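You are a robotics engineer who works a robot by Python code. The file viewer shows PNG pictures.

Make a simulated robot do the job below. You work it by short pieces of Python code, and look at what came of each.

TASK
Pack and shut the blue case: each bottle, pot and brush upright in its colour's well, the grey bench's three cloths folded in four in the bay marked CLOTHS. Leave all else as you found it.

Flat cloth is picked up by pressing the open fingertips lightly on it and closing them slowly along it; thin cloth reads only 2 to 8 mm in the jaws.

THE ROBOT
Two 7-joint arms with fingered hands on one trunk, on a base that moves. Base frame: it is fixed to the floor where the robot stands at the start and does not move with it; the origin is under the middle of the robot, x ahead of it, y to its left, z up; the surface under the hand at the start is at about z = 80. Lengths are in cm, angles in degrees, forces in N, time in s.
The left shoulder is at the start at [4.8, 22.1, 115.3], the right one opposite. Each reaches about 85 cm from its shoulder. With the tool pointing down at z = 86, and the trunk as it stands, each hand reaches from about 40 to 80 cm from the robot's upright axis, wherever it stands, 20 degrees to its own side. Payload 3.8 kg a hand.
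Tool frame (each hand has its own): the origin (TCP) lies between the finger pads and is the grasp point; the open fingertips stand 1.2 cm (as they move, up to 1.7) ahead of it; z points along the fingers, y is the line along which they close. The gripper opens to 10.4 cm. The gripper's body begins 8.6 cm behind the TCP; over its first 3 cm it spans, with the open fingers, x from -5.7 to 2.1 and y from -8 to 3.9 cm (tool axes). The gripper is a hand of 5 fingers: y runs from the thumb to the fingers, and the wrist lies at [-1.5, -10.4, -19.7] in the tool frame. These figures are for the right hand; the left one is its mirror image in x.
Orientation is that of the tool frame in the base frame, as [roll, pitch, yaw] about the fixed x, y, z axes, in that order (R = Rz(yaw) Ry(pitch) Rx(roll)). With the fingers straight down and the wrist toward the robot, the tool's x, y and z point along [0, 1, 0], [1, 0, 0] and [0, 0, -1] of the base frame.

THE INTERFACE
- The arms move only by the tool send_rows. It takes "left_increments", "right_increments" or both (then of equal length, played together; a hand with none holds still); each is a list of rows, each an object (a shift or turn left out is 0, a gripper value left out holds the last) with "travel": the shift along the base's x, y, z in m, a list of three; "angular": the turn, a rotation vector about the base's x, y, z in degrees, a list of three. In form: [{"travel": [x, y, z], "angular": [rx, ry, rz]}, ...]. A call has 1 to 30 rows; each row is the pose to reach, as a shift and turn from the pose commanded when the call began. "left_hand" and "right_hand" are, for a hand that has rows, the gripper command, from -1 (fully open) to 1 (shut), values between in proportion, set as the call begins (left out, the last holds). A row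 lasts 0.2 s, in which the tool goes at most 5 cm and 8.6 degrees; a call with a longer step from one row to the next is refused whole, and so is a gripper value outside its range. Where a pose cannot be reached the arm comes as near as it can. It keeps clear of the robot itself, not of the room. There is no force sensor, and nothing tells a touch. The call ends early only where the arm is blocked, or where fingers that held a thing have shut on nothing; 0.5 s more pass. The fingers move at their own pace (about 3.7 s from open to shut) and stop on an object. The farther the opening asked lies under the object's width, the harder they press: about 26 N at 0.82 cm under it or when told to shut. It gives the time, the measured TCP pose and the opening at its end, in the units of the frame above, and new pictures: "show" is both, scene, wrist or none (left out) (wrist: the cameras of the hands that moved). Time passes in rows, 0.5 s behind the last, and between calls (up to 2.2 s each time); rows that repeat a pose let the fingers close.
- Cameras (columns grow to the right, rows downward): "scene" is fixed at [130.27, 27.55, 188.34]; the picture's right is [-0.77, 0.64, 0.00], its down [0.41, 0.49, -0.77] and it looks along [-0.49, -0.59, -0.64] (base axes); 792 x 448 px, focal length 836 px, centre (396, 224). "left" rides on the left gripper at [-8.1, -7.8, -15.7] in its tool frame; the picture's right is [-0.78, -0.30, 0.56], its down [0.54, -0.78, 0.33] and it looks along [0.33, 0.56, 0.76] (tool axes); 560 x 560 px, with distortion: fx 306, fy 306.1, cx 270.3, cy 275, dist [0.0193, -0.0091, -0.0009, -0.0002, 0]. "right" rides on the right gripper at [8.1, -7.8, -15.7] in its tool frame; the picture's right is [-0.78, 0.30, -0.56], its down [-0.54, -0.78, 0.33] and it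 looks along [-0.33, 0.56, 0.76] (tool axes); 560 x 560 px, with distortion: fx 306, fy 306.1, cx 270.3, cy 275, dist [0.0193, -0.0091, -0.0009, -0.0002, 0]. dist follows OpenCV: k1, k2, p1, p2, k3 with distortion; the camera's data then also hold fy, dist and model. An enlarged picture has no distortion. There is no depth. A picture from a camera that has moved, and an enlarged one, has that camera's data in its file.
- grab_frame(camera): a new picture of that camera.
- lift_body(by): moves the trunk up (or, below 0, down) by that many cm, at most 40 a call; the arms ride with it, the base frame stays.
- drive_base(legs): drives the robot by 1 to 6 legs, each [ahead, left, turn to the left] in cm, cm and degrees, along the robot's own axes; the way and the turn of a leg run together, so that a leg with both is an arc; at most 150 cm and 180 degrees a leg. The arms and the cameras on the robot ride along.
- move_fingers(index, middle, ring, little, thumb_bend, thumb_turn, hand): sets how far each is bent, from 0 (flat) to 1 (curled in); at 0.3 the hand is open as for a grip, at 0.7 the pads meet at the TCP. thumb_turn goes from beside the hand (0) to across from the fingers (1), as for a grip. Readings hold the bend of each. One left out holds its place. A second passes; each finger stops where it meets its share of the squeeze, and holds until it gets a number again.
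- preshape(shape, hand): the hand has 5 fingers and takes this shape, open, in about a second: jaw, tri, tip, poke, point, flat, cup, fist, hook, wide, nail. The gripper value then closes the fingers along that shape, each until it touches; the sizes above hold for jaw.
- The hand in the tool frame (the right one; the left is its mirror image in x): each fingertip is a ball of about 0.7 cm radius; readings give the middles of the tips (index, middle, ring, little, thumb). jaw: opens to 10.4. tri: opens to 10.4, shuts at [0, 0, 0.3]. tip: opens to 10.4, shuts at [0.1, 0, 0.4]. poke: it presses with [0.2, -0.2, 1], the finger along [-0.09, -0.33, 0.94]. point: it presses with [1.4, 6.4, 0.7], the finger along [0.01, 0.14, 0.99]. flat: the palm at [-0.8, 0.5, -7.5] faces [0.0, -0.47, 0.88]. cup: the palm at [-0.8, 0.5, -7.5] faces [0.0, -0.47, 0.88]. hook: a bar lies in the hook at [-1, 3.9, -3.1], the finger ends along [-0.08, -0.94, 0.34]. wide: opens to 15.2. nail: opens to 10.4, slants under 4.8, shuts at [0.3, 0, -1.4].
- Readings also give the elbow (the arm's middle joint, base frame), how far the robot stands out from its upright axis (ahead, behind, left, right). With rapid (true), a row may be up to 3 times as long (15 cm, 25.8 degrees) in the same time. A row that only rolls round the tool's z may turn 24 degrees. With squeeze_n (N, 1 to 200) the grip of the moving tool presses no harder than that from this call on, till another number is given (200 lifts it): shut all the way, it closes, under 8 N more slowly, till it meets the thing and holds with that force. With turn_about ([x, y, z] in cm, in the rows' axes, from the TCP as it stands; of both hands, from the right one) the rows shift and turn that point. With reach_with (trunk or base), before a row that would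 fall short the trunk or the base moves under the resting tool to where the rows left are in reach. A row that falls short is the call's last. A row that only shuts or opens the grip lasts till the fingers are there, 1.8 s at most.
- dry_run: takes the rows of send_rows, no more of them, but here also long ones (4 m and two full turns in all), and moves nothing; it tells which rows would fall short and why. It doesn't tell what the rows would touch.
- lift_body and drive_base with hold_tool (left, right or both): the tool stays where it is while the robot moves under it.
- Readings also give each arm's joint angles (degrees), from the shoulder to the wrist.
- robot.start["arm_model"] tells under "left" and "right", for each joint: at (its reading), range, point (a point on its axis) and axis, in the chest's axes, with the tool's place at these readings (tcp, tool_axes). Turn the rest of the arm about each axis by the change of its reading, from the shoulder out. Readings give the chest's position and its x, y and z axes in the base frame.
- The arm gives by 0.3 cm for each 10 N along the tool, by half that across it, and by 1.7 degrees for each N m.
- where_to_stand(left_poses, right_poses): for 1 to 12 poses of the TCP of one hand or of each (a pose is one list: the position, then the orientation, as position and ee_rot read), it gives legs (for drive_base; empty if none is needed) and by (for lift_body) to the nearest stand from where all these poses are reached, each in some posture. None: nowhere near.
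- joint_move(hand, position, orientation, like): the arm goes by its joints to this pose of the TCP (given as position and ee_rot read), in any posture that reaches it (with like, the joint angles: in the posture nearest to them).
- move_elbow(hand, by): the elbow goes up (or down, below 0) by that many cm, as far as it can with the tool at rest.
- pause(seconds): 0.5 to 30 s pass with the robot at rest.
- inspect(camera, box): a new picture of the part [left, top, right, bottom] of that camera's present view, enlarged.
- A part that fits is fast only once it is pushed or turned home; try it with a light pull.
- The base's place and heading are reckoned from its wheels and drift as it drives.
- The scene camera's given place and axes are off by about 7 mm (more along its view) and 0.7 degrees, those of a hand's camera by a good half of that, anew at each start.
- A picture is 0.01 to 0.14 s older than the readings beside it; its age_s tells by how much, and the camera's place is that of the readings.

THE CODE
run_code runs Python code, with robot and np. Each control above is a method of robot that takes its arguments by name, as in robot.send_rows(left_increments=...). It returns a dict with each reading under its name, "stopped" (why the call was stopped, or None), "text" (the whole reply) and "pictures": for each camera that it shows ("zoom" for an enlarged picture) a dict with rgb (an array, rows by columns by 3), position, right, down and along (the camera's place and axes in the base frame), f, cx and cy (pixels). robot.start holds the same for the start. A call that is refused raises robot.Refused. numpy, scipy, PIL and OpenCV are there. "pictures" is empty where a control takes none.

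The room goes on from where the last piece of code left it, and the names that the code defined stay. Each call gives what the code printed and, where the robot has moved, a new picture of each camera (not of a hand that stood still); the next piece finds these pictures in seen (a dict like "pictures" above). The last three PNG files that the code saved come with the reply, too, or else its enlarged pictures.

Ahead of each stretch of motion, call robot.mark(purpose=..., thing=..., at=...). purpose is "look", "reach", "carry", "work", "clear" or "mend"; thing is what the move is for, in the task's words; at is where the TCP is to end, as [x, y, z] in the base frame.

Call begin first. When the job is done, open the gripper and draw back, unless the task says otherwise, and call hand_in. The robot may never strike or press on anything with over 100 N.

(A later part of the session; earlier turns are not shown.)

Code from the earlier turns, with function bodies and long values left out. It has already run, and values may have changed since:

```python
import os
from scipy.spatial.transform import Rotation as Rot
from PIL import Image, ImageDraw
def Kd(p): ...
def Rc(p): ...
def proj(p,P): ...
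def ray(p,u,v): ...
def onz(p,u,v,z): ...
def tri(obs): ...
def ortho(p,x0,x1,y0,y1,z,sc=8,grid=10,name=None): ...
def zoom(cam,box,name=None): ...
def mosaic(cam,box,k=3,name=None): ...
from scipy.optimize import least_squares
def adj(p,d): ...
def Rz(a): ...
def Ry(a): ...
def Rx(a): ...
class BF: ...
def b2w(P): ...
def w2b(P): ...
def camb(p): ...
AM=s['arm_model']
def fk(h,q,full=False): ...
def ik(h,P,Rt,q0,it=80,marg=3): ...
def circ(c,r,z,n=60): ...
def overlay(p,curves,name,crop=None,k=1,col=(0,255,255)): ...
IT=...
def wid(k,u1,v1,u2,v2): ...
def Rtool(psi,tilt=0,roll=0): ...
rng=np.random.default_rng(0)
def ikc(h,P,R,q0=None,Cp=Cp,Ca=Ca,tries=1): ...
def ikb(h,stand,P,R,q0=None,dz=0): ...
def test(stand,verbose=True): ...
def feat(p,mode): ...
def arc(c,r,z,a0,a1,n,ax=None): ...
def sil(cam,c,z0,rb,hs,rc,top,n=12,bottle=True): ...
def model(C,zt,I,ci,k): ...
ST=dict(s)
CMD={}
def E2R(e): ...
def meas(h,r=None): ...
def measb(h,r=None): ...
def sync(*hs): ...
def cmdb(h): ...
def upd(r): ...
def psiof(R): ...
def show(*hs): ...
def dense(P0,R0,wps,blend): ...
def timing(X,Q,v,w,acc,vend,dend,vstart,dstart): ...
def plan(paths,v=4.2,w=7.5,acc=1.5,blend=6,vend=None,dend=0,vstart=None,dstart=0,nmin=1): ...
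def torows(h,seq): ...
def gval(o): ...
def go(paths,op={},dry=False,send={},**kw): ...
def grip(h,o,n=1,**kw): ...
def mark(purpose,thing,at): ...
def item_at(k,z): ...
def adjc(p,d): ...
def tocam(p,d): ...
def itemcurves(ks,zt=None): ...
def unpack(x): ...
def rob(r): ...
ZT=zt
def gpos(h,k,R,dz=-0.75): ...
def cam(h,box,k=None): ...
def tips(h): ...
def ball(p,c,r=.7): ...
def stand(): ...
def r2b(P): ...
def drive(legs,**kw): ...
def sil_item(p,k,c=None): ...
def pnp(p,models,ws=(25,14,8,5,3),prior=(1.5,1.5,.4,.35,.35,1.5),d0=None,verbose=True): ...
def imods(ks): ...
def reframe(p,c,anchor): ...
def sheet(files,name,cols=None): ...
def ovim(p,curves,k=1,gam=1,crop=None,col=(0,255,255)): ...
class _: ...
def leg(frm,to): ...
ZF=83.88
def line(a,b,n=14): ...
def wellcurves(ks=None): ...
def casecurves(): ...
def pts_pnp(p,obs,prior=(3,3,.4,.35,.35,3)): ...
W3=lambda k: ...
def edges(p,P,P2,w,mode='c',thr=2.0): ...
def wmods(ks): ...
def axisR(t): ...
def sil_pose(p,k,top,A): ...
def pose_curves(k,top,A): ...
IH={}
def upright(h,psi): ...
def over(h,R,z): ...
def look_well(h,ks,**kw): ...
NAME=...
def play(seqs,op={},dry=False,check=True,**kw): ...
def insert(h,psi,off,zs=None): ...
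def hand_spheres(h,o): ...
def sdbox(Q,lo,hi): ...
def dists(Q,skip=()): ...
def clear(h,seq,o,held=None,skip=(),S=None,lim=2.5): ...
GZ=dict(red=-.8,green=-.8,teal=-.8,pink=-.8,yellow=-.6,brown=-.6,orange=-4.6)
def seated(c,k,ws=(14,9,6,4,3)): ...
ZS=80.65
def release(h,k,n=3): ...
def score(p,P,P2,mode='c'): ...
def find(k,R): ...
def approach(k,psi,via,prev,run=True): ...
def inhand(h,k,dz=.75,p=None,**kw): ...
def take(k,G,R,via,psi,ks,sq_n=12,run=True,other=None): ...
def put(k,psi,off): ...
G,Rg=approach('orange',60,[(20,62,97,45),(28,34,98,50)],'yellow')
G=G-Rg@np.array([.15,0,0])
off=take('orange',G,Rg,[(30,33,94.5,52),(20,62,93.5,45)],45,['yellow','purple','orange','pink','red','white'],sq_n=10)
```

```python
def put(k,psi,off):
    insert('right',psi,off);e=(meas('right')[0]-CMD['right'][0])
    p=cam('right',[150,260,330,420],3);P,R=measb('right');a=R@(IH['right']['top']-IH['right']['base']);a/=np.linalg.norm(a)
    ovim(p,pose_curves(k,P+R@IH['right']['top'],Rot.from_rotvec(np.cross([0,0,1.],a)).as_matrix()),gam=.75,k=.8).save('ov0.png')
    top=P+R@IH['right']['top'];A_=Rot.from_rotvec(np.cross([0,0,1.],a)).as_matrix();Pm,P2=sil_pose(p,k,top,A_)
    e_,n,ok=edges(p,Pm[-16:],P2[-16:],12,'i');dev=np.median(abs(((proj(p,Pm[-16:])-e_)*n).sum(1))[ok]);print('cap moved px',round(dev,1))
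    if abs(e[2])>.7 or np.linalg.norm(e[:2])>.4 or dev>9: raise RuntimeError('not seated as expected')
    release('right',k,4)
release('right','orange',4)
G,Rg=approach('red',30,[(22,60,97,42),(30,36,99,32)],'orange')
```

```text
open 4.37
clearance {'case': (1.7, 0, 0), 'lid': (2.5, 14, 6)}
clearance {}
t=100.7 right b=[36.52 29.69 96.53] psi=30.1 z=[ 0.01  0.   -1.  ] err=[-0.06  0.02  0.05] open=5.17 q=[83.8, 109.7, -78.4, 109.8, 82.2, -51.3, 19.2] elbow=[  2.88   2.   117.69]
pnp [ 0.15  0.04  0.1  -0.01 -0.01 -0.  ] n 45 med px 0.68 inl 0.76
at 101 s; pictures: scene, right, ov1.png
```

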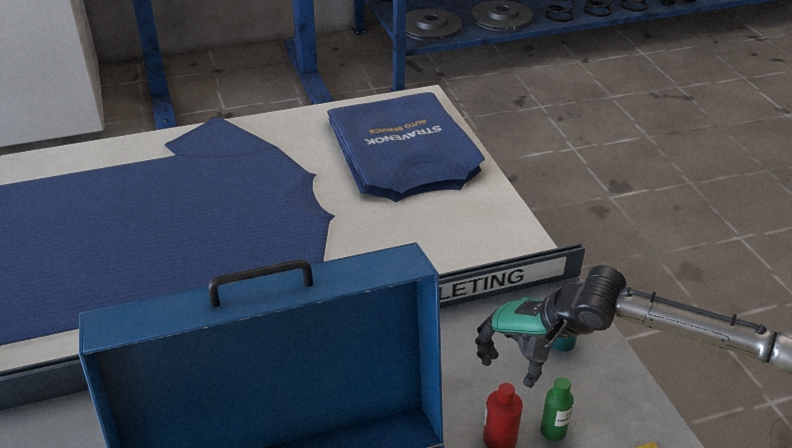

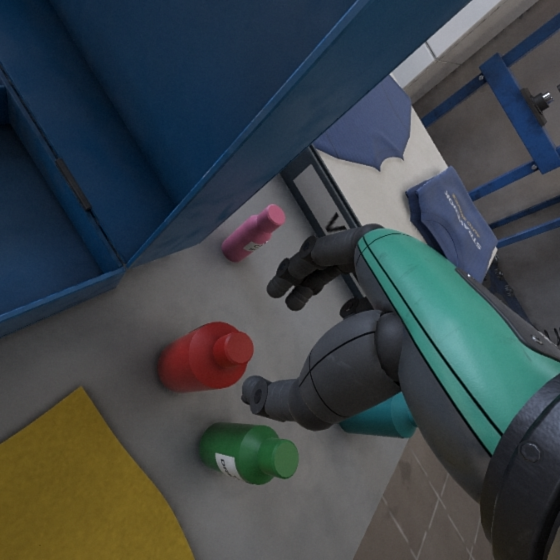

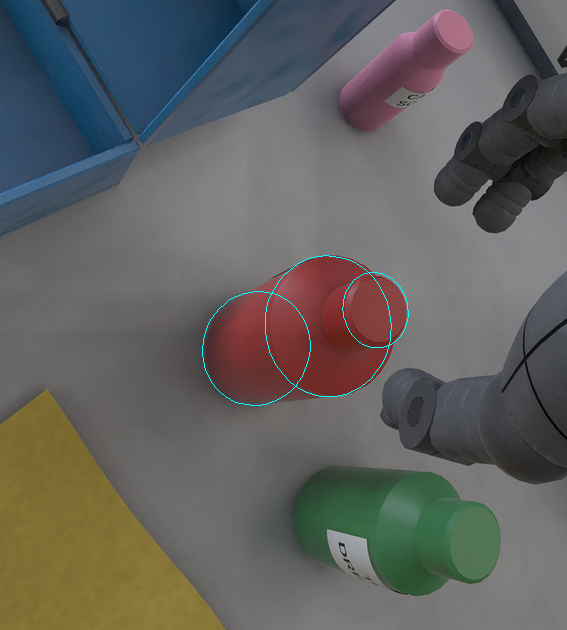

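```python
OFFR=np.array([.25,.12,.12])
off=take('red',G,Rg,[(28,35,89,33),(28.5,62,90,42)],45,['yellow','orange','pink','red','teal','green','white'],sq_n=14)
```

```text
grip 1.86 [[0.9, 1.47, 0.41], [-0.82, 1.56, 0.28], [-2.3, -0.72, -6.01], [-3.62, -0.86, -6.63], [-0.01, -1.66, 0.4]]
inhand red: top(tool) [-0.08  0.09 -0.62] base(tool) [-0.06 -0.18 11.32] tilt 1.3 n 63 med 0.55
clearance {'case': (1.8, 18, 28)}
clearance {}
t=108.5 right b=[29.27 80.08 97.29] psi=45.2 z=[ 0.02  0.01 -1.  ] err=[0.03 0.04 0.01] open=1.75 q=[91.0, 24.6, -75.0, 61.9, 55.7, -66.7, 38.3] elbow=[ 14.19  39.65 112.91]
pnp [ 0.33  0.07  0.13 -0.03 -0.   -0.08] n 187 med px 0.27 inl 0.98
inhand red: top(tool) [-0.05 -0.04 -0.77] base(tool) [ 0.01 -0.26 11.17] tilt 1.1 n 63 med 0.39
base true [29.67 80.07 86.25] well [29.68 80.17] off [-0.01 -0.1 ] lean [-0.33 -0.08]
at 109 s; pictures: scene, right, ov1.png
```

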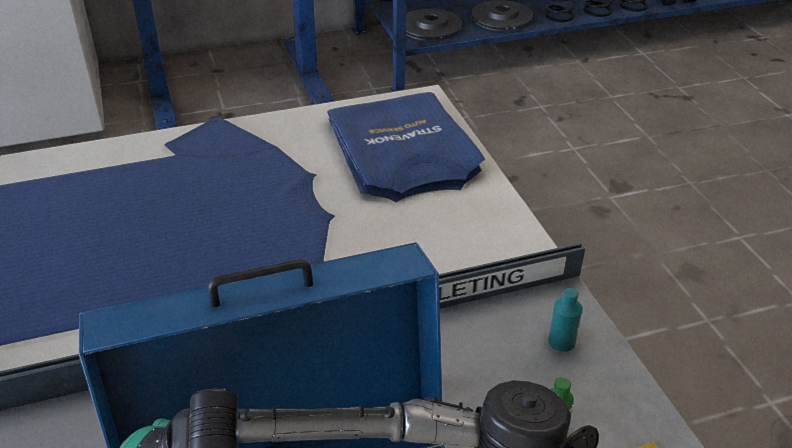

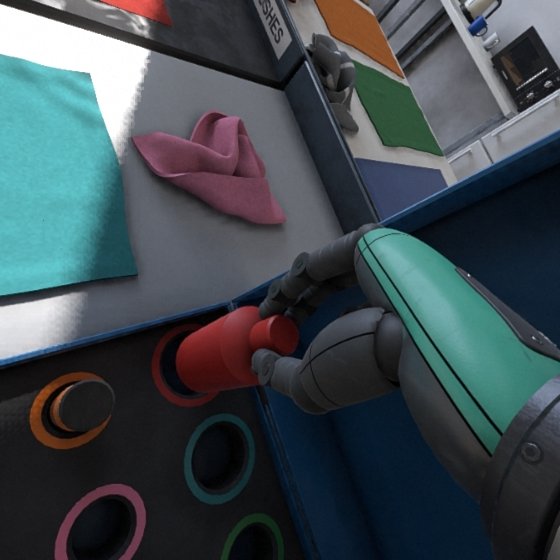

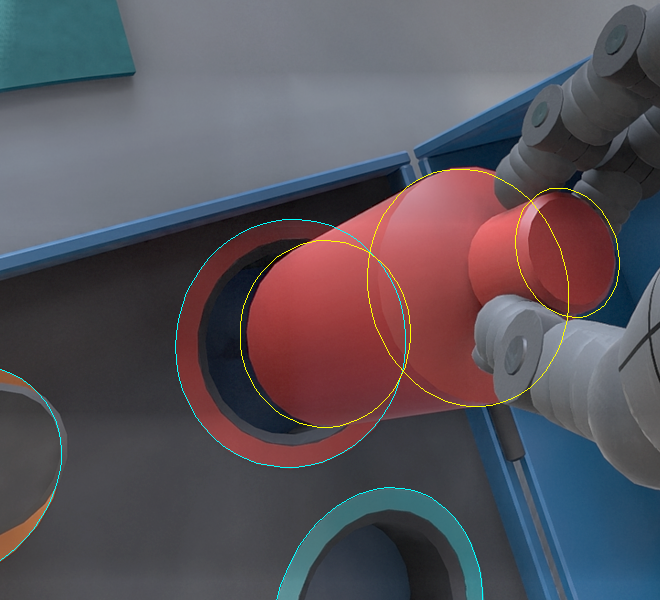

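```python
PK1=adj(cam('right',[110,85,310,245],5),[0.33,0.07,0.13,-0.03,0,-0.08]);Image.fromarray(PK1['rgb']).save('pk1.png')
put('red',45,off+[.04,-.04,0])
for psi in(55,60,65,70,75,80,90):
    R=Rtool(psi);G=gpos('right','pink',R,-.8);print(psi,[round(ikb('right',stand(),G+[0,0,z],R,ST['right_joint angles'])[1],2) for z in(0,6,12)],end=' ');clear('right',[(G+[0,0,z],R) for z in(0,2,4,6)],4.6,skip=['pink'],lim=4)
```

```text
t=110.5 right b=[29.29 80.27 91.95] psi=45.2 z=[ 0.02  0.01 -1.  ] err=[0.04 0.01 0.26] open=1.75 q=[87.2, 24.2, -78.0, 60.5, 54.0, -61.0, 40.3] elbow=[ 13.84  39.74 110.9 ]
[[0.76, 1.41, 0.37], [-0.86, 1.53, 0.41], [-2.47, -0.51, -6.55], [-3.72, -0.56, -7.02], [-0.14, -1.66, 0.27]]
cap moved px 2.6
open 4.18
55 [np.float64(0.0), np.float64(0.0), np.float64(0.0)] clearance {'lid': (0.3, 3, 17)}
60 [np.float64(0.02), np.float64(0.01), np.float64(0.0)] clearance {'lid': (0.2, 3, 17)}
65 [np.float64(0.0), np.float64(0.0), np.float64(0.02)] clearance {'lid': (0.2, 3, 17)}
70 [np.float64(0.02), np.float64(0.01), np.float64(0.01)] clearance {'lid': (0.1, 3, 17)}
75 [np.float64(0.01), np.float64(0.0), np.float64(0.01)] clearance {'lid': (0.0, 3, 17)}
80 [np.float64(0.01), np.float64(0.03), np.float64(0.02)] clearance {'lid': (-0.1, 3, 17)}
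90 [np.float64(1.24), np.float64(0.9), np.float64(1.15)] clearance {'lid': (-0.2, 3, 17)}
at 112 s; pictures: scene, right, pk1.png, ov0.png
```

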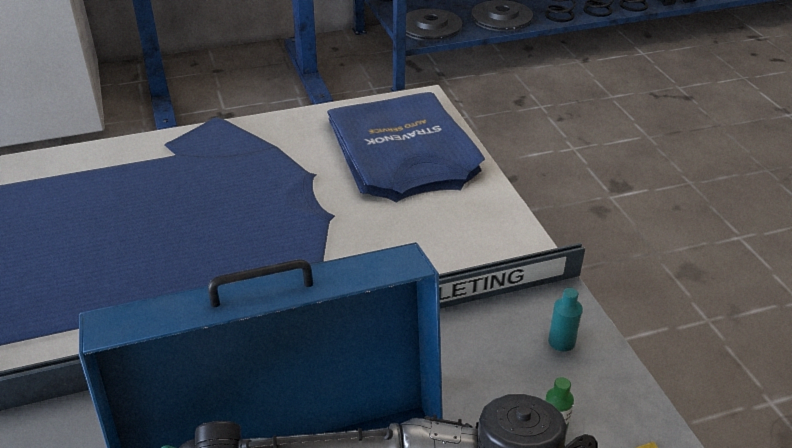

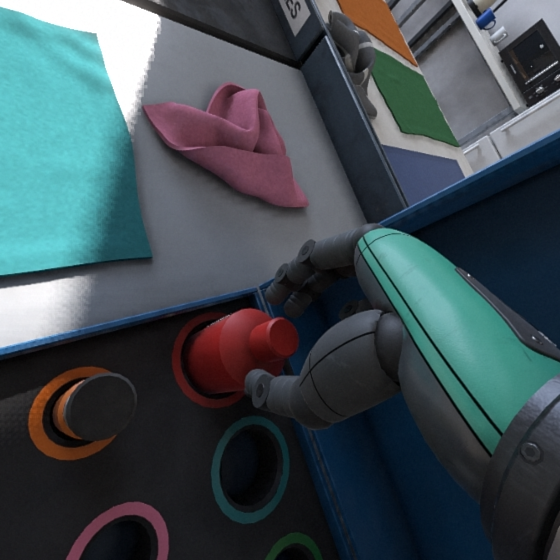

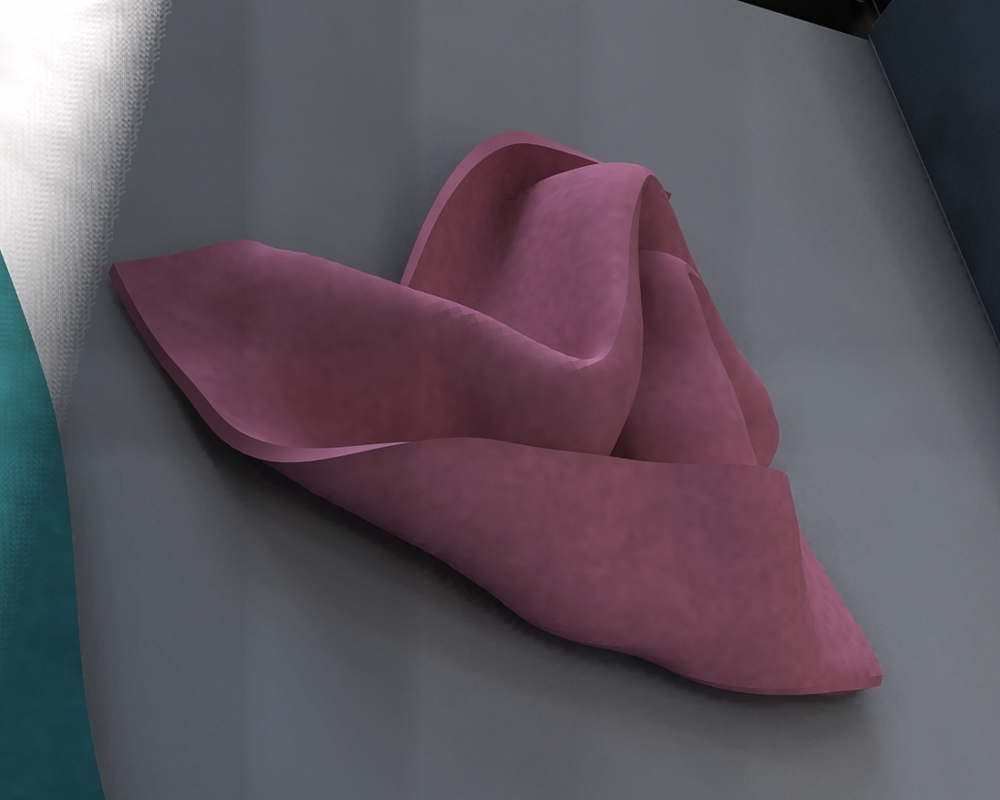

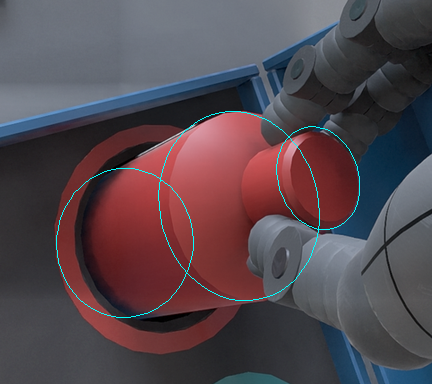

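```python
def inhand(h,k,dz=.75,p=None,**kw):
    P,R=measb(h);p=p or cam(h,[150,260,330,420] if h=='right' else [210,260,390,420],3)
    t0=P+R@np.array([0,-.12,0])+[0,0,dz];pose=lambda x:(t0+x[:3],axisR(x[3:]))
    sg=np.array([.17,.17,.15,2.5,2.5]);mode='i' if k=='white' else 'c'
    f=lambda x:score(p,*sil_pose(p,k,*pose(x)),mode)-.035*((x/sg)**2).sum()
    X=rng.normal(size=(500,5))*sg;X[0]=0;sc=np.array([f(x) for x in X])
    for s_ in(.35,.15):
        b=X[np.argsort(-sc)[:6]];X=np.vstack([b]+[x+rng.normal(size=(30,5))*sg*s_ for x in b]);sc=np.array([f(x) for x in X])
    x=X[sc.argmax()]
    for w in(5,4,3):
        e,n,ok=edges(p,*sil_pose(p,k,*pose(x)),w,mode)
        x=least_squares(lambda x:np.r_[.7*rob(((proj(p,sil_pose(p,k,*pose(x))[0])-e)*n).sum(1)[ok]/1.3),x/np.array([.15,.15,.15,4,4])],x,max_nfev=20).x
    top,A=pose(x);B=top-A[:,2]*IT[k]['h'];rr=abs(((proj(p,sil_pose(p,k,top,A)[0])-e)*n).sum(1))[ok]
    print(f'inhand {k}: top(tool)',(top-P)@R,'base(tool)',(B-P)@R,'lean',x[3:],'n',ok.sum(),'med',round(np.median(rr),2))
    IH[h]=dict(k=k,top=(top-P)@R,base=(B-P)@R,im=ovim(p,pose_curves(k,top,A),gam=.75));return IH[h]
Rg=Rtool(60,0,8);G=gpos('right','pink',Rg,-.85);P,R0=cmdb('right')
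PRE=G+[1.0,-2.0,5.2]
wp=[(np.r_[P[:2],98],R0),([26,55,98],Rtool(45)),([29,30,98],Rtool(50)),([45,28,97.5],Rg),(PRE,)]
sq=plan({'right':wp},vstart=1.8,dstart=1.5)
m=clear('right',sq['right'],4.8,skip=['red'],lim=4)
sq2=[(G+d,Rg) for d in([1,-2,5.2],[.5,-.8,3.5],[0,0,2],[0,0,1],[0,0,0])];m2=clear('right',sq2,4.8,skip=['pink'],lim=4)
if min(m,m2)>1:
    mark('reach','pink bottle',G);play(sq,{'right':4.8});show('right')
    G,Rg=find('pink',Rg);G[2]-=.05
```

```text
clearance {'lid': (2.8, 0, 6), 'pink': (3.4, 21, 0)}
clearance {'lid': (2.4, 2, 17)}
t=116.8 right b=[50.51 36.14 94.43] psi=60.1 z=[-0.12  0.07 -0.99] err=[0.   0.06 0.06] open=4.71 q=[88.6, 62.7, -73.7, 31.5, 114.0, -71.6, -50.1] elbow=[ 16.33  20.64 113.79]
pnp [ 0.21  0.12 -0.01  0.02 -0.   -0.  ] n 43 med px 0.7 inl 0.88
at 117 s; pictures: scene, right, ov1.png
```

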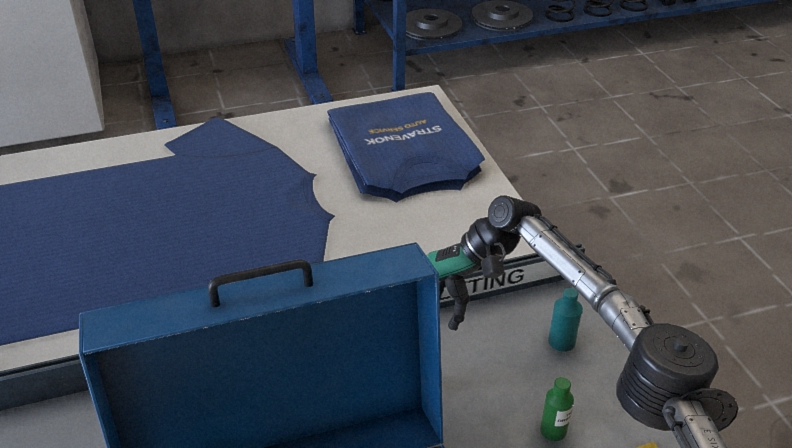

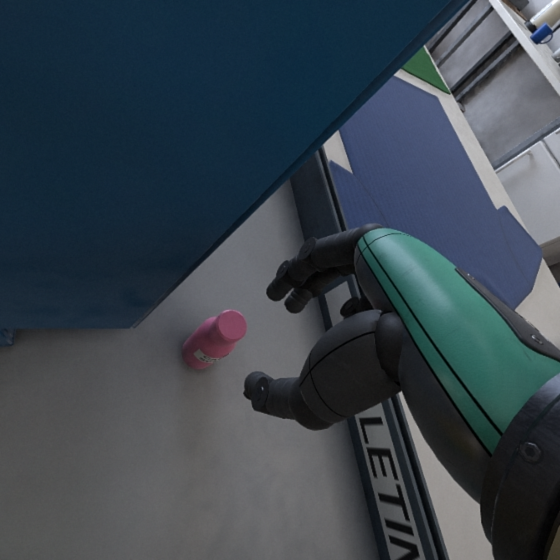

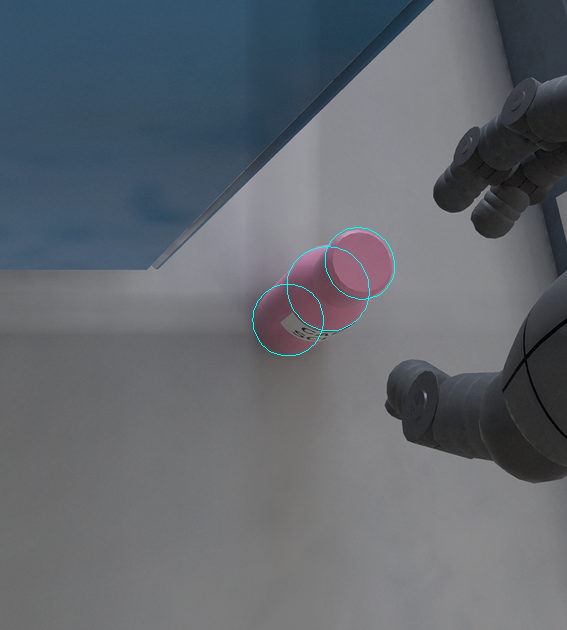

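```python
def carry(k,via,psi,ks,first=None,run=True):
    h='right';w=IT[k]['dc'];P,R=cmdb(h);Rw_=upright(h,psi);A=over(h,Rw_,ZF+2.2)-OFFR
    at=lambda v,R:np.array(v[:3],float)-R@IH[h]['base']
    wp=[(P+(first if first is not None else [0,0,via[0][2]-ZT]),R)]+[(at(v,upright(h,v[3])),upright(h,v[3])) for v in via]+[(np.r_[A[:2],A[2]+max(via[-1][2]-ZF-2.2,2)],Rw_),(A,)]
    sq=plan({h:wp},vstart=1.5,dstart=1.5,vend=1.6,dend=1,blend=5)
    S=hand_spheres(h,w);r=IT[k]['db']/2;ax=IH[h]['top']-IH[h]['base'];ax/=np.linalg.norm(ax)
    S=np.vstack([S,[(*(IH[h]['base']+ax*z+[r*.8*np.cos(a),r*.8*np.sin(a),0]),r*.25) for a in np.arange(8)*np.pi/4 for z in(r*.25,3,6)]])
    m=clear(h,sq[h],w,skip=[k],S=S);m2=clear(h,[(over(h,Rw_,z),Rw_) for z in(ZS,ZS+2)],w+1.8,skip=[k])
    if min(m,m2)<.5 or not run: print('NOT RUN');return
    mark('carry',NAME[k],over(h,Rw_,ZS));play(sq);show(h)
    return look_well(h,ks,dz=-GZ[k]-.1)
def pick(k,G,R,pre=[0,0,3],sq_n=12):
    h='right';w=IT[k]['dc'];mark('reach',NAME[k],G)
    go({h:[(G+pre,R),(G,)]},{h:w+2.2},v=2.5,vend=1.2,dend=2,blend=1.0)
    r=grip(h,0,1,squeeze_n=sq_n);print('grip',r['right_opening'],r['right_fingertips'])
    inhand(h,k,dz=-GZ[k]-.1);IH[h]['im'].save('ov1.png')
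    if not w-1.5<r['right_opening']<w+.4: raise RuntimeError('odd opening')
pick('pink',G+[.05,-.03,0],Rg,pre=[.1,-.1,2.2],sq_n=10)
off=carry('pink',[(47,30,87,57),(30,31,89,50),(28.5,66,89.5,45)],45,['yellow','orange','pink','purple','teal','brown'],first=[0,-1,2.5])
```

```text
grip 1.67 [[0.91, 1.54, 0.44], [-0.75, 1.41, 0.42], [-2.45, -0.73, -5.89], [-3.62, -0.77, -6.51], [0.08, -1.78, 0.29]]
inhand pink: top(tool) [ 0.16  0.01 -0.57] base(tool) [-1.15 -0.2   9.31] lean [-0.71  0.8 ] n 60 med 0.51
clearance {'lid': (2.1, 10, 10)}
clearance {}
t=125.0 right b=[19.77 71.38 95.36] psi=45.0 z=[-0.08  0.11 -0.99] err=[0.02 0.02 0.02] open=1.6 q=[83.8, 47.7, -74.5, 103.3, 54.2, -69.1, 59.3] elbow=[ 16.72  28.02 110.8 ]
pnp [ 0.28  0.16  0.18 -0.26 -0.05 -0.13] n 219 med px 0.29 inl 0.93
inhand pink: top(tool) [ 0.19 -0.14 -0.81] base(tool) [-1.06 -0.25  9.08] lean [ 0.9  -0.34] n 56 med 0.72
base true [19.96 71.5  86.4 ] well [19.98 71.55] off [-0.02 -0.05] lean [-0.39 -0.63]
at 125 s; pictures: scene, right, ov1.png
```

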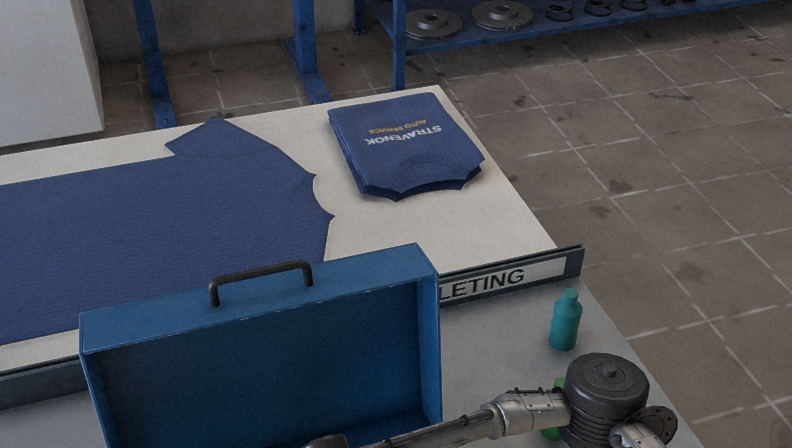

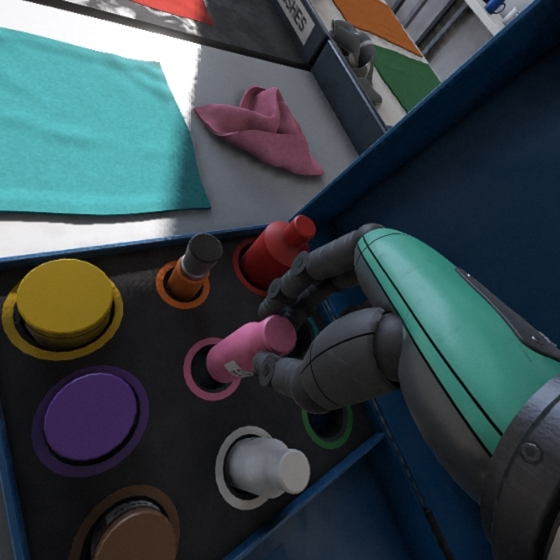

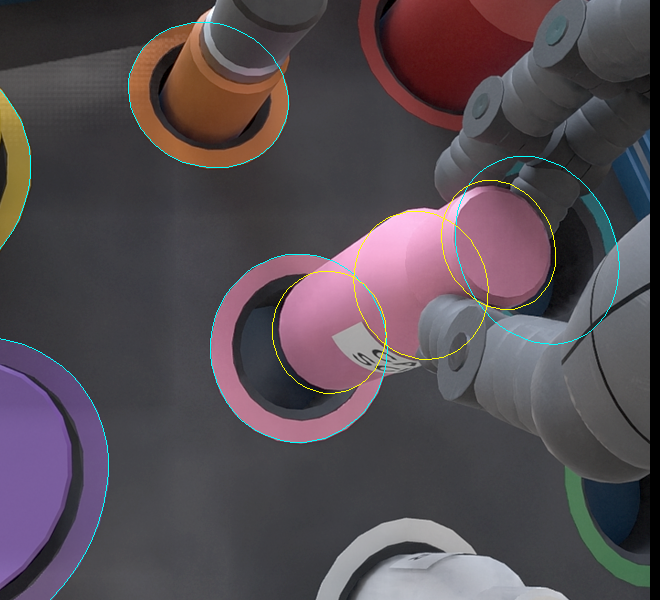

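```python
put('pink',45,off+[.03,-.03,0]);os.remove('ov0.png')
G,Rg=approach('teal',10,[(24,55,98,40),(32,29,98.5,25)],'pink')
```

```text
t=127.0 right b=[19.8  71.62 89.96] psi=45.0 z=[-0.08  0.1  -0.99] err=[0.01 0.01 0.35] open=1.63 q=[79.8, 46.5, -77.9, 100.7, 49.8, -64.2, 60.9] elbow=[ 16.4   28.31 109.1 ]
[[0.87, 1.35, 0.44], [-0.97, 1.23, 0.46], [-2.45, -0.37, -6.45], [-3.64, -0.6, -7.12], [0.01, -1.79, 0.25]]
cap moved px 2.7
open 3.95
clearance {}
clearance {}
t=133.1 right b=[51.98 11.25 96.52] psi=10.1 z=[-0. -0. -1.] err=[-0.04 -0.02  0.08] open=5.21 q=[81.7, 93.9, -74.1, 56.4, 93.0, -53.7, -3.8] elbow=[  8.99   6.91 115.91]
pnp [ 0.15  0.09  0.1  -0.   -0.01  0.  ] n 47 med px 0.77 inl 0.91
at 133 s; pictures: scene, right, ov1.png
```

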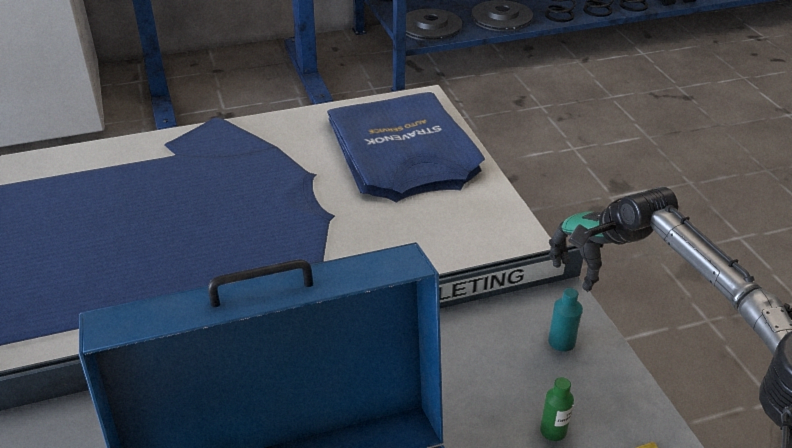

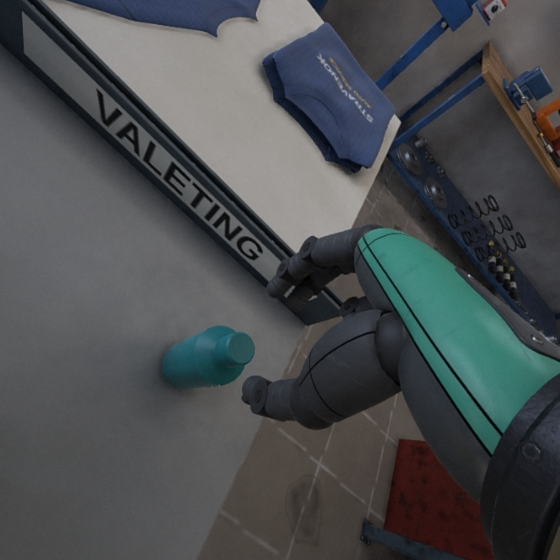

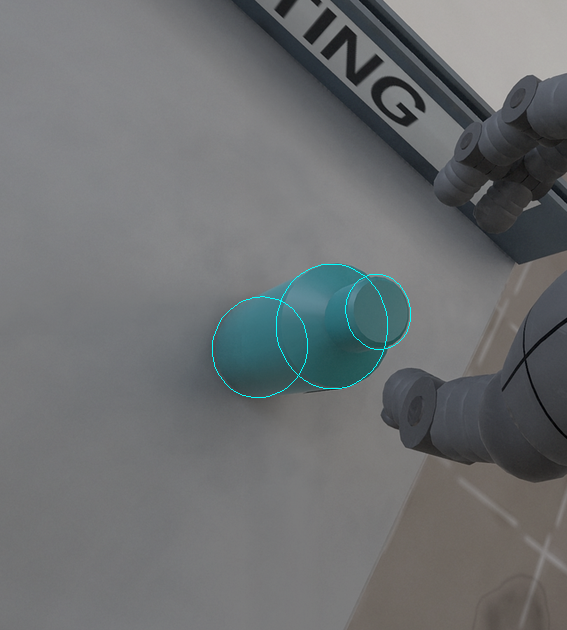

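```python
pick('teal',G,Rg,sq_n=13)
off=carry('teal',[(42,17,94,17),(28.5,36,92,32),(28.5,60,89.5,42)],45,['yellow','orange','pink','purple','teal','white','red'],first=[0,0,9])
```

```text
grip 1.67 [[0.84, 1.55, 0.47], [-0.91, 1.57, 0.36], [-2.49, -0.7, -5.92], [-3.66, -0.77, -6.62], [0.07, -1.6, 0.27]]
inhand teal: top(tool) [-0.06  0.19 -0.62] base(tool) [ 0.04 -0.11 11.28] lean [-0.04  1.46] n 64 med 0.68
clearance {'green': (1.8, 8, 40)}
clearance {}
t=141.5 right b=[29.23 71.36 97.23] psi=45.0 z=[ 0.03  0.01 -1.  ] err=[ 0.02  0.02 -0.  ] open=1.48 q=[87.5, 43.0, -73.3, 85.5, 55.9, -70.0, 42.6] elbow=[ 16.75  30.57 112.11]
pnp [ 0.28  0.11  0.14 -0.21  0.02 -0.08] n 195 med px 0.29 inl 0.97
inhand teal: top(tool) [-0.09  0.11 -0.77] base(tool) [ 0.14 -0.13 11.13] lean [ 0.52 -0.  ] n 62 med 0.47
base true [29.63 71.47 86.24] well [29.68 71.55] off [-0.05 -0.08] lean [ 0.01 -0.3 ]
at 142 s; pictures: scene, right, ov1.png
```

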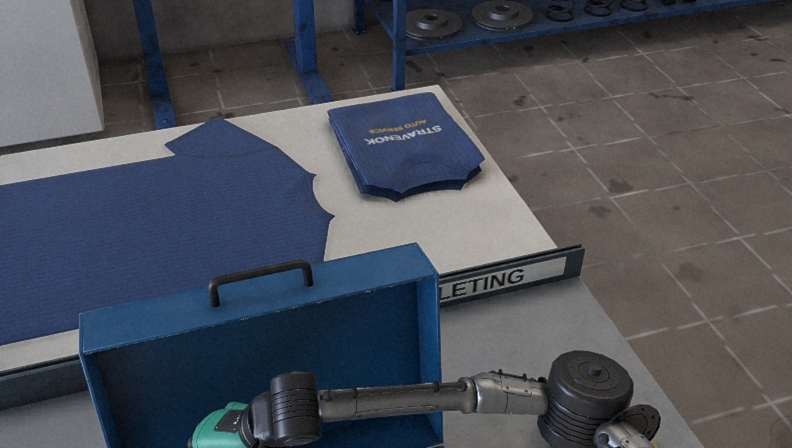

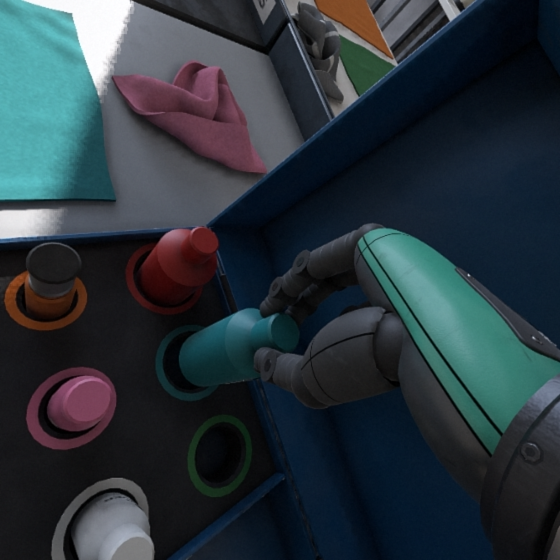

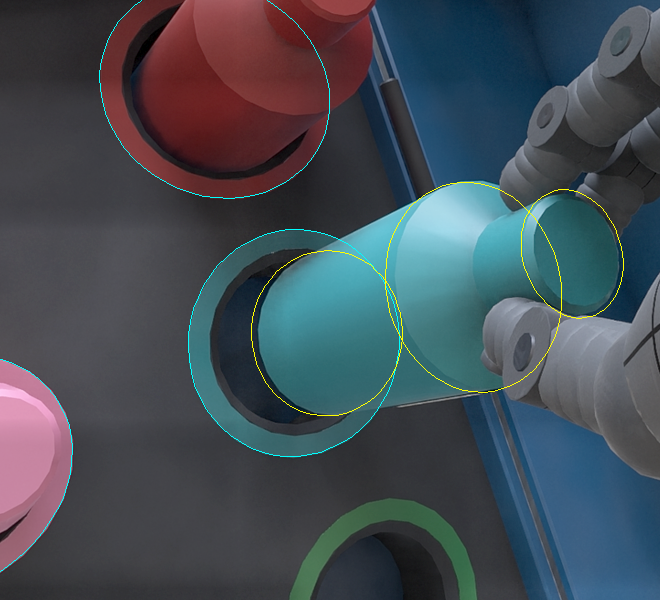

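```python
put('teal',45,off+[.03,-.03,0]);os.remove('ov0.png')
G,Rg=approach('green',20,[(28,56,98,40),(30,33,98.5,27)],'teal')
```

```text
t=143.6 right b=[29.27 71.56 91.94] psi=45.0 z=[ 0.03  0.   -1.  ] err=[-0.01 -0.01  0.3 ] open=1.48 q=[82.5, 42.2, -74.8, 84.2, 51.6, -65.4, 44.4] elbow=[ 16.36  30.76 109.89]
[[0.91, 1.57, 0.42], [-0.76, 1.63, 0.37], [-2.49, -0.44, -6.58], [-3.66, -0.52, -7.12], [-0.01, -1.55, 0.32]]
cap moved px 3.1
open 4.1
clearance {}
clearance {}
t=148.6 right b=[35.26 21.11 96.  ] psi=20.0 z=[ 0. -0. -1.] err=[-0.04  0.07  0.03] open=5.05 q=[82.6, 121.4, -80.9, 112.0, 83.2, -48.2, 20.7] elbow=[ -2.44  -0.33 119.1 ]
pnp [ 0.18  0.08  0.09  0.   -0.01  0.  ] n 45 med px 0.37 inl 0.87
at 149 s; pictures: scene, right, ov1.png
```

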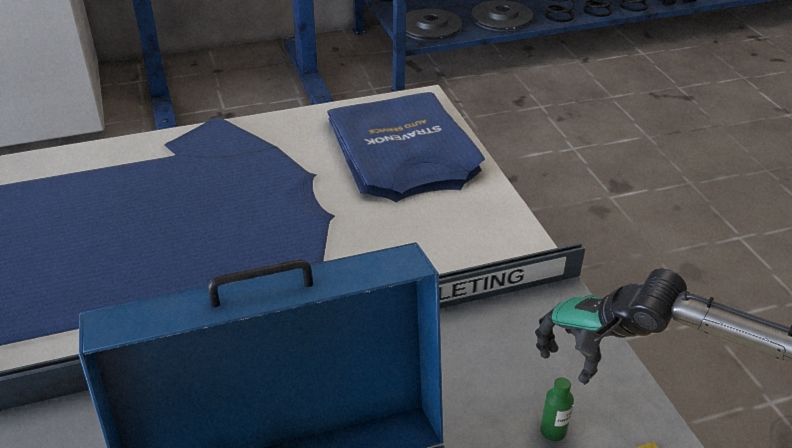

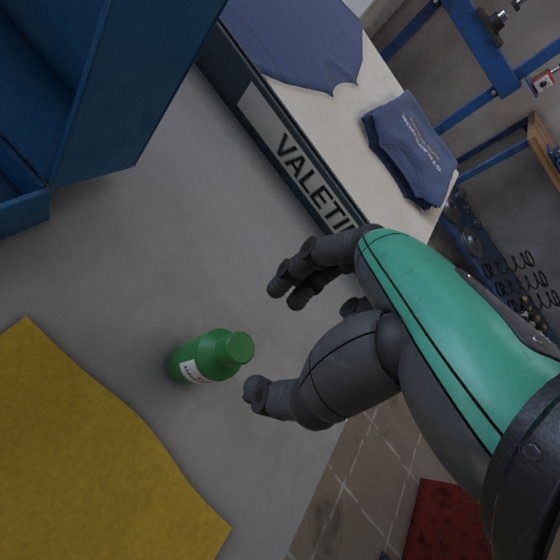

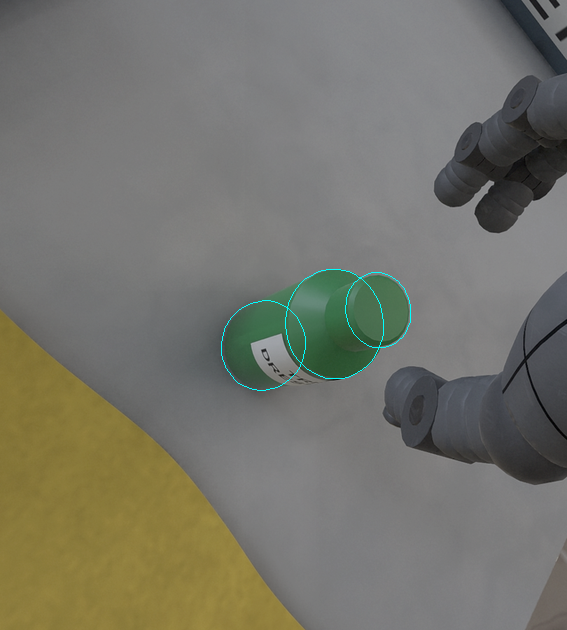

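```python
pick('green',G,Rg,sq_n=12)
off=carry('green',[(28.5,36,88.5,30)],42,['brown','orange','pink','purple','teal','white','green'],first=[-1,2,6.5])
```

```text
grip 1.82 [[0.87, 1.39, 0.33], [-1.01, 1.62, 0.4], [-2.47, -0.7, -6.0], [-3.59, -0.76, -6.53], [0.05, -1.68, 0.32]]
inhand green: top(tool) [-0.15  0.01 -0.67] base(tool) [-0.08 -0.07 10.76] lean [0.04 0.37] n 60 med 0.57
clearance {'case': (2.3, 14, 40)}
clearance {}
t=155.6 right b=[29.36 62.91 96.77] psi=42.1 z=[ 0.01  0.   -1.  ] err=[-0.01 -0.04  0.05] open=1.82 q=[84.6, 58.5, -71.6, 100.7, 58.0, -71.0, 45.5] elbow=[ 16.66  22.66 112.11]
pnp [ 0.23  0.06  0.16 -0.17 -0.02 -0.05] n 188 med px 0.25 inl 0.97
inhand green: top(tool) [-0.08 -0.04 -0.88] base(tool) [ 0.05 -0.13 10.56] lean [ 0.28 -0.09] n 63 med 0.44
base true [29.63 62.85 86.38] well [29.68 62.92] off [-0.05 -0.07] lean [-0.1 -0.1]
at 156 s; pictures: scene, right, ov1.png
```

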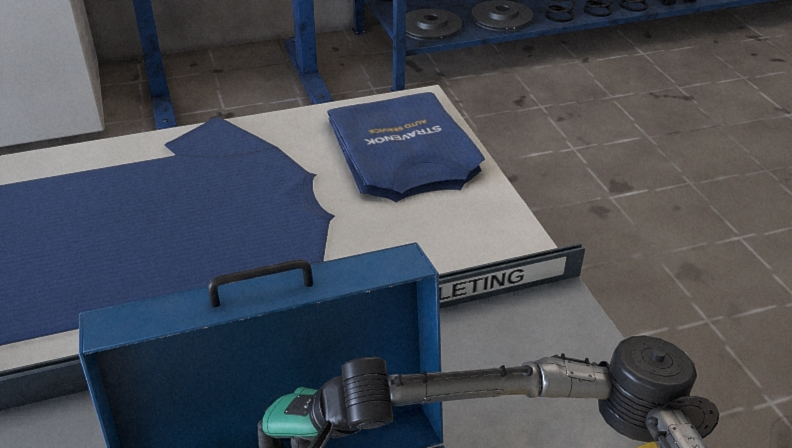

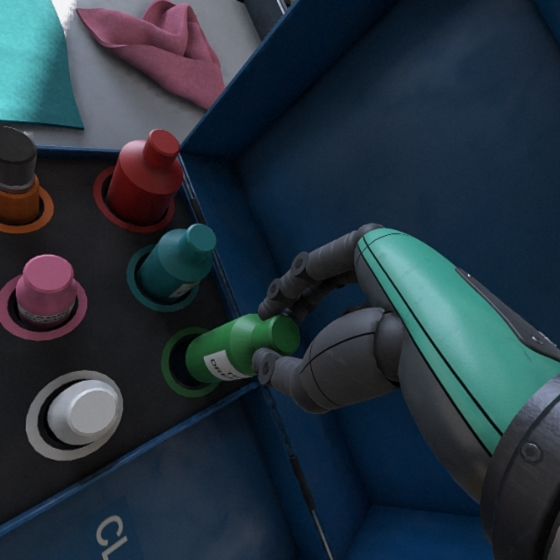

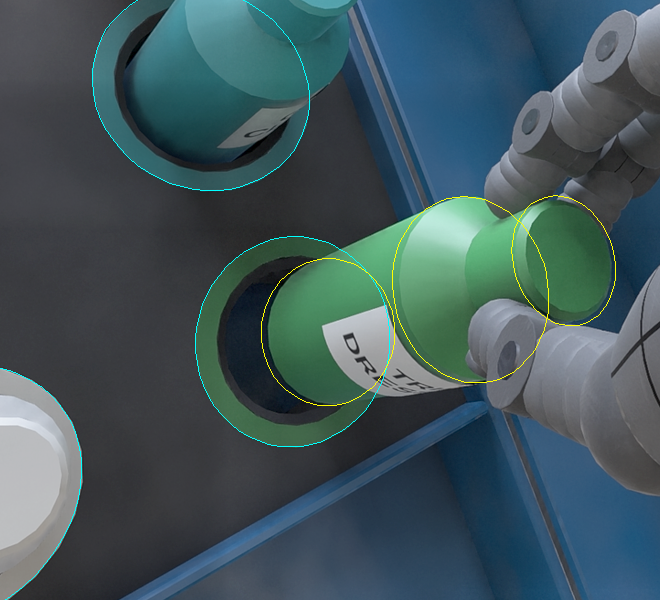

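```python
put('green',42,off+[.03,-.03,0]);os.remove('ov0.png')
pl=cam('left',[240,0,560,330],3)
pl=adj(pl,[.15,.4,0,0,0,0])
ortho(pl,-5,60,85,130,80.4,14,grid=5,name='ov1.png');
```

```text
t=157.6 right b=[29.34 63.09 91.34] psi=42.2 z=[ 0.02  0.   -1.  ] err=[0.04 0.05 0.3 ] open=1.82 q=[78.9, 58.2, -73.4, 99.9, 53.0, -65.2, 47.9] elbow=[ 16.35  22.56 110.21]
[[0.87, 1.39, 0.33], [-1.01, 1.62, 0.4], [-2.48, -0.37, -6.7], [-3.69, -0.45, -7.11], [0.05, -1.68, 0.32]]
cap moved px 0.4
open 4.1
at 159 s; pictures: scene, right, ov1.png
```

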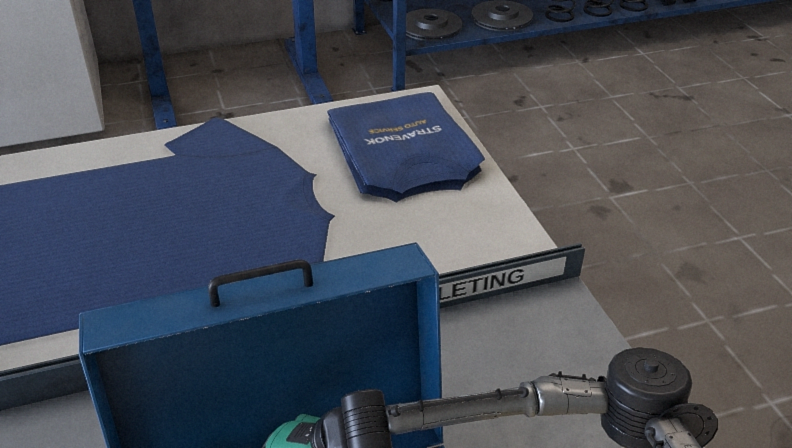

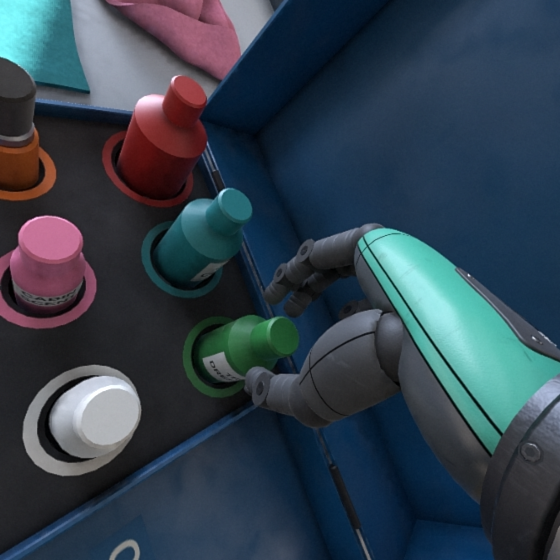

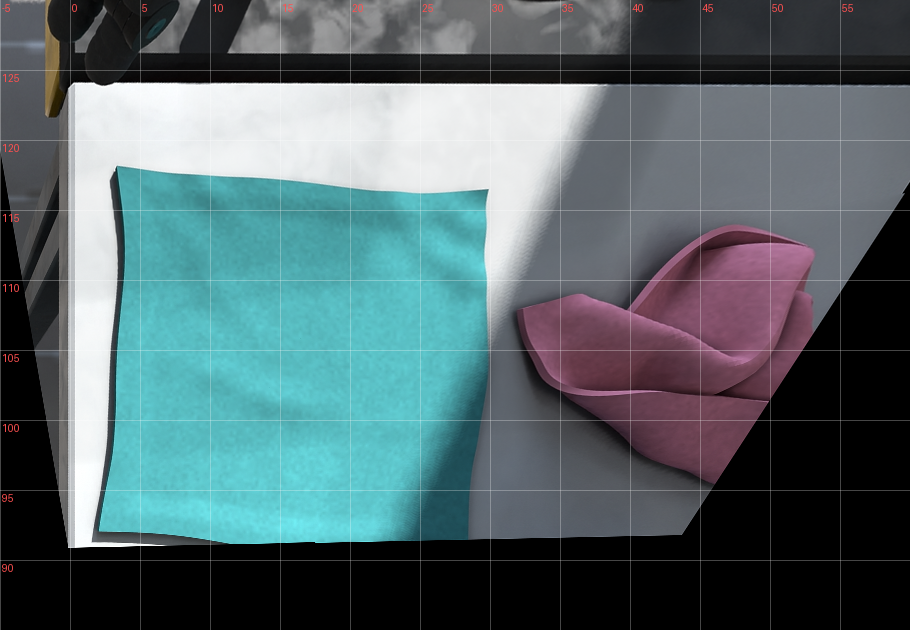

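```python
def chain(h,st,poses,q0=None):
    q=np.array(ST[h+'_joint angles'] if q0 is None else q0);out=[];lo,hi=np.array(AM[h]['range']).T
    for P,R in poses:
        q,e=ikb(h,st,P,R,q);m=np.minimum(q-lo,hi-q);out.append(f'{e:.1f}/j{m.argmin()+1}:{m.min():.0f}')
    return ' '.join(out)
for X in(-38,-42,-46):
    st=(X,20.5,0);print(X)
    for h,Y,sg in(('right',10,1),('left',31,-1)):
        print(h,chain(h,st,[([24,Y,90],Rtool(15*sg)),([24,Y,81.2],Rtool(15*sg)),([17,Y,89],Rtool(15*sg,15)),([10,Y,83],Rtool(15*sg,30)),([9,Y,82.5],Rtool(15*sg,45)),([2,Y,86],Rtool(15*sg,30))]))
    for h,Y0,sg in(('right',30,1),('left',11,-1)):
        print(h,'2nd',chain(h,st,[([10,Y0,90],Rtool(45*sg)),([10,Y0,81.5],Rtool(90*sg)),([10,20.5,89],Rtool(90*sg,15)),([10,41-Y0,84],Rtool(90*sg,30)),([10,41-Y0,84],Rtool(90*sg,45))]))
```

```text
-38
right 0.0/j6:52 0.0/j2:59 0.0/j4:27 0.0/j4:17 0.0/j4:20 1.3/j4:3
left 0.0/j7:38 0.0/j5:39 0.0/j5:13 3.3/j5:3 4.4/j5:3 3.9/j4:3
right 2nd 0.0/j4:42 0.0/j2:41 0.0/j4:49 0.0/j5:33 0.0/j5:20
left 2nd 0.0/j7:37 1.9/j3:3 0.3/j3:3 0.0/j5:4 0.0/j5:10
-42
right 0.0/j6:55 0.0/j2:52 0.0/j4:37 0.0/j4:24 0.0/j4:26 0.0/j4:6
left 0.0/j7:31 0.0/j7:34 0.0/j5:17 2.8/j5:3 3.9/j5:3 3.4/j5:3
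right 2nd 0.0/j2:42 0.0/j2:36 0.0/j6:56 0.0/j5:37 0.0/j5:25
left 2nd 0.0/j7:29 2.7/j3:3 0.2/j3:3 0.0/j5:4 0.0/j5:11
-46
right 0.0/j2:47 0.0/j2:44 0.0/j4:46 0.0/j4:31 0.0/j4:33 0.0/j4:13
left 0.0/j7:21 0.0/j7:21 0.0/j5:21 2.4/j5:3 3.5/j5:3 3.0/j5:3
right 2nd 0.0/j2:39 0.0/j2:28 0.0/j2:50 0.0/j5:40 0.0/j5:30
left 2nd 0.0/j7:20 3.5/j3:3 0.1/j3:3 0.0/j5:6 0.0/j5:13
at 159 s; pictures: none, as the robot has not moved
```

```python
P,R=cmdb('right');st=stand()
pr_=r2b([57,-16,100]);pl_=r2b([58,19,102]);print(pr_,pl_)
sq=plan({'right':[(np.r_[P[:2],98],R),(pr_,Rtool(st[2]+15))],'left':[(pl_,Rtool(st[2]-15))]},vstart=1.8,dstart=1.5)
clear('right',sq['right'],5,skip=['green']);clear('left',sq['left'],5)
goal=np.array([-44,20.5,0.]);L=leg(st,goal);print(L)
def sweep(st,L,pose):
    out=[];x=np.array(st,float)
    for i in range(20):
        x[:2]+=(Rz(x[2]+L[2]/40)@[L[0]/20,L[1]/20,0])[:2];x[2]+=L[2]/20
        Q=Rz(x[2]-st[2]);out.append((Q@(pose[0]-[st[0],st[1],0])+[x[0],x[1],0],Q@pose[1]))
    return out
m=min(clear(h,sweep(st,L,sq[h][-1]),5,lim=6) for h in sq)
if m>3:
    mark('clear','green bottle',pr_);play(sq,{'right':5.2,'left':5.2})
    mark('reach','yellow cloth',[24,10,81.3]);drive([L]);show()
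```

```text
[ 20.68  68.14 100.  ] [ -3.05  93.89 102.  ]
clearance {}
clearance {}
[-19.5, -13.4, -44.3]
clearance {}
clearance {}
stand [-43.69  20.12  -0.3 ] [86.54, 54.47, -110.3] [65.0, 38.0, 51.0, 51.0]
t=164.4 left b=[ 14.55  38.77 101.9 ] psi=-15.6 z=[-0.  0. -1.] err=[0. 0. 0.] open=5.17 q=[105.3, 55.2, -89.2, 100.7, -104.3, 64.9, -146.0] elbow=[-19.73  64.43 117.88]
t=164.4 right b=[ 13.17   3.85 100.07] psi=14.4 z=[ 0. -0. -1.] err=[0. 0. 0.] open=5.09 q=[86.9, 51.4, -69.6, 104.5, 64.1, -73.2, 37.4] elbow=[-19.11 -23.22 112.48]
at 164 s; pictures: scene, right, left
```

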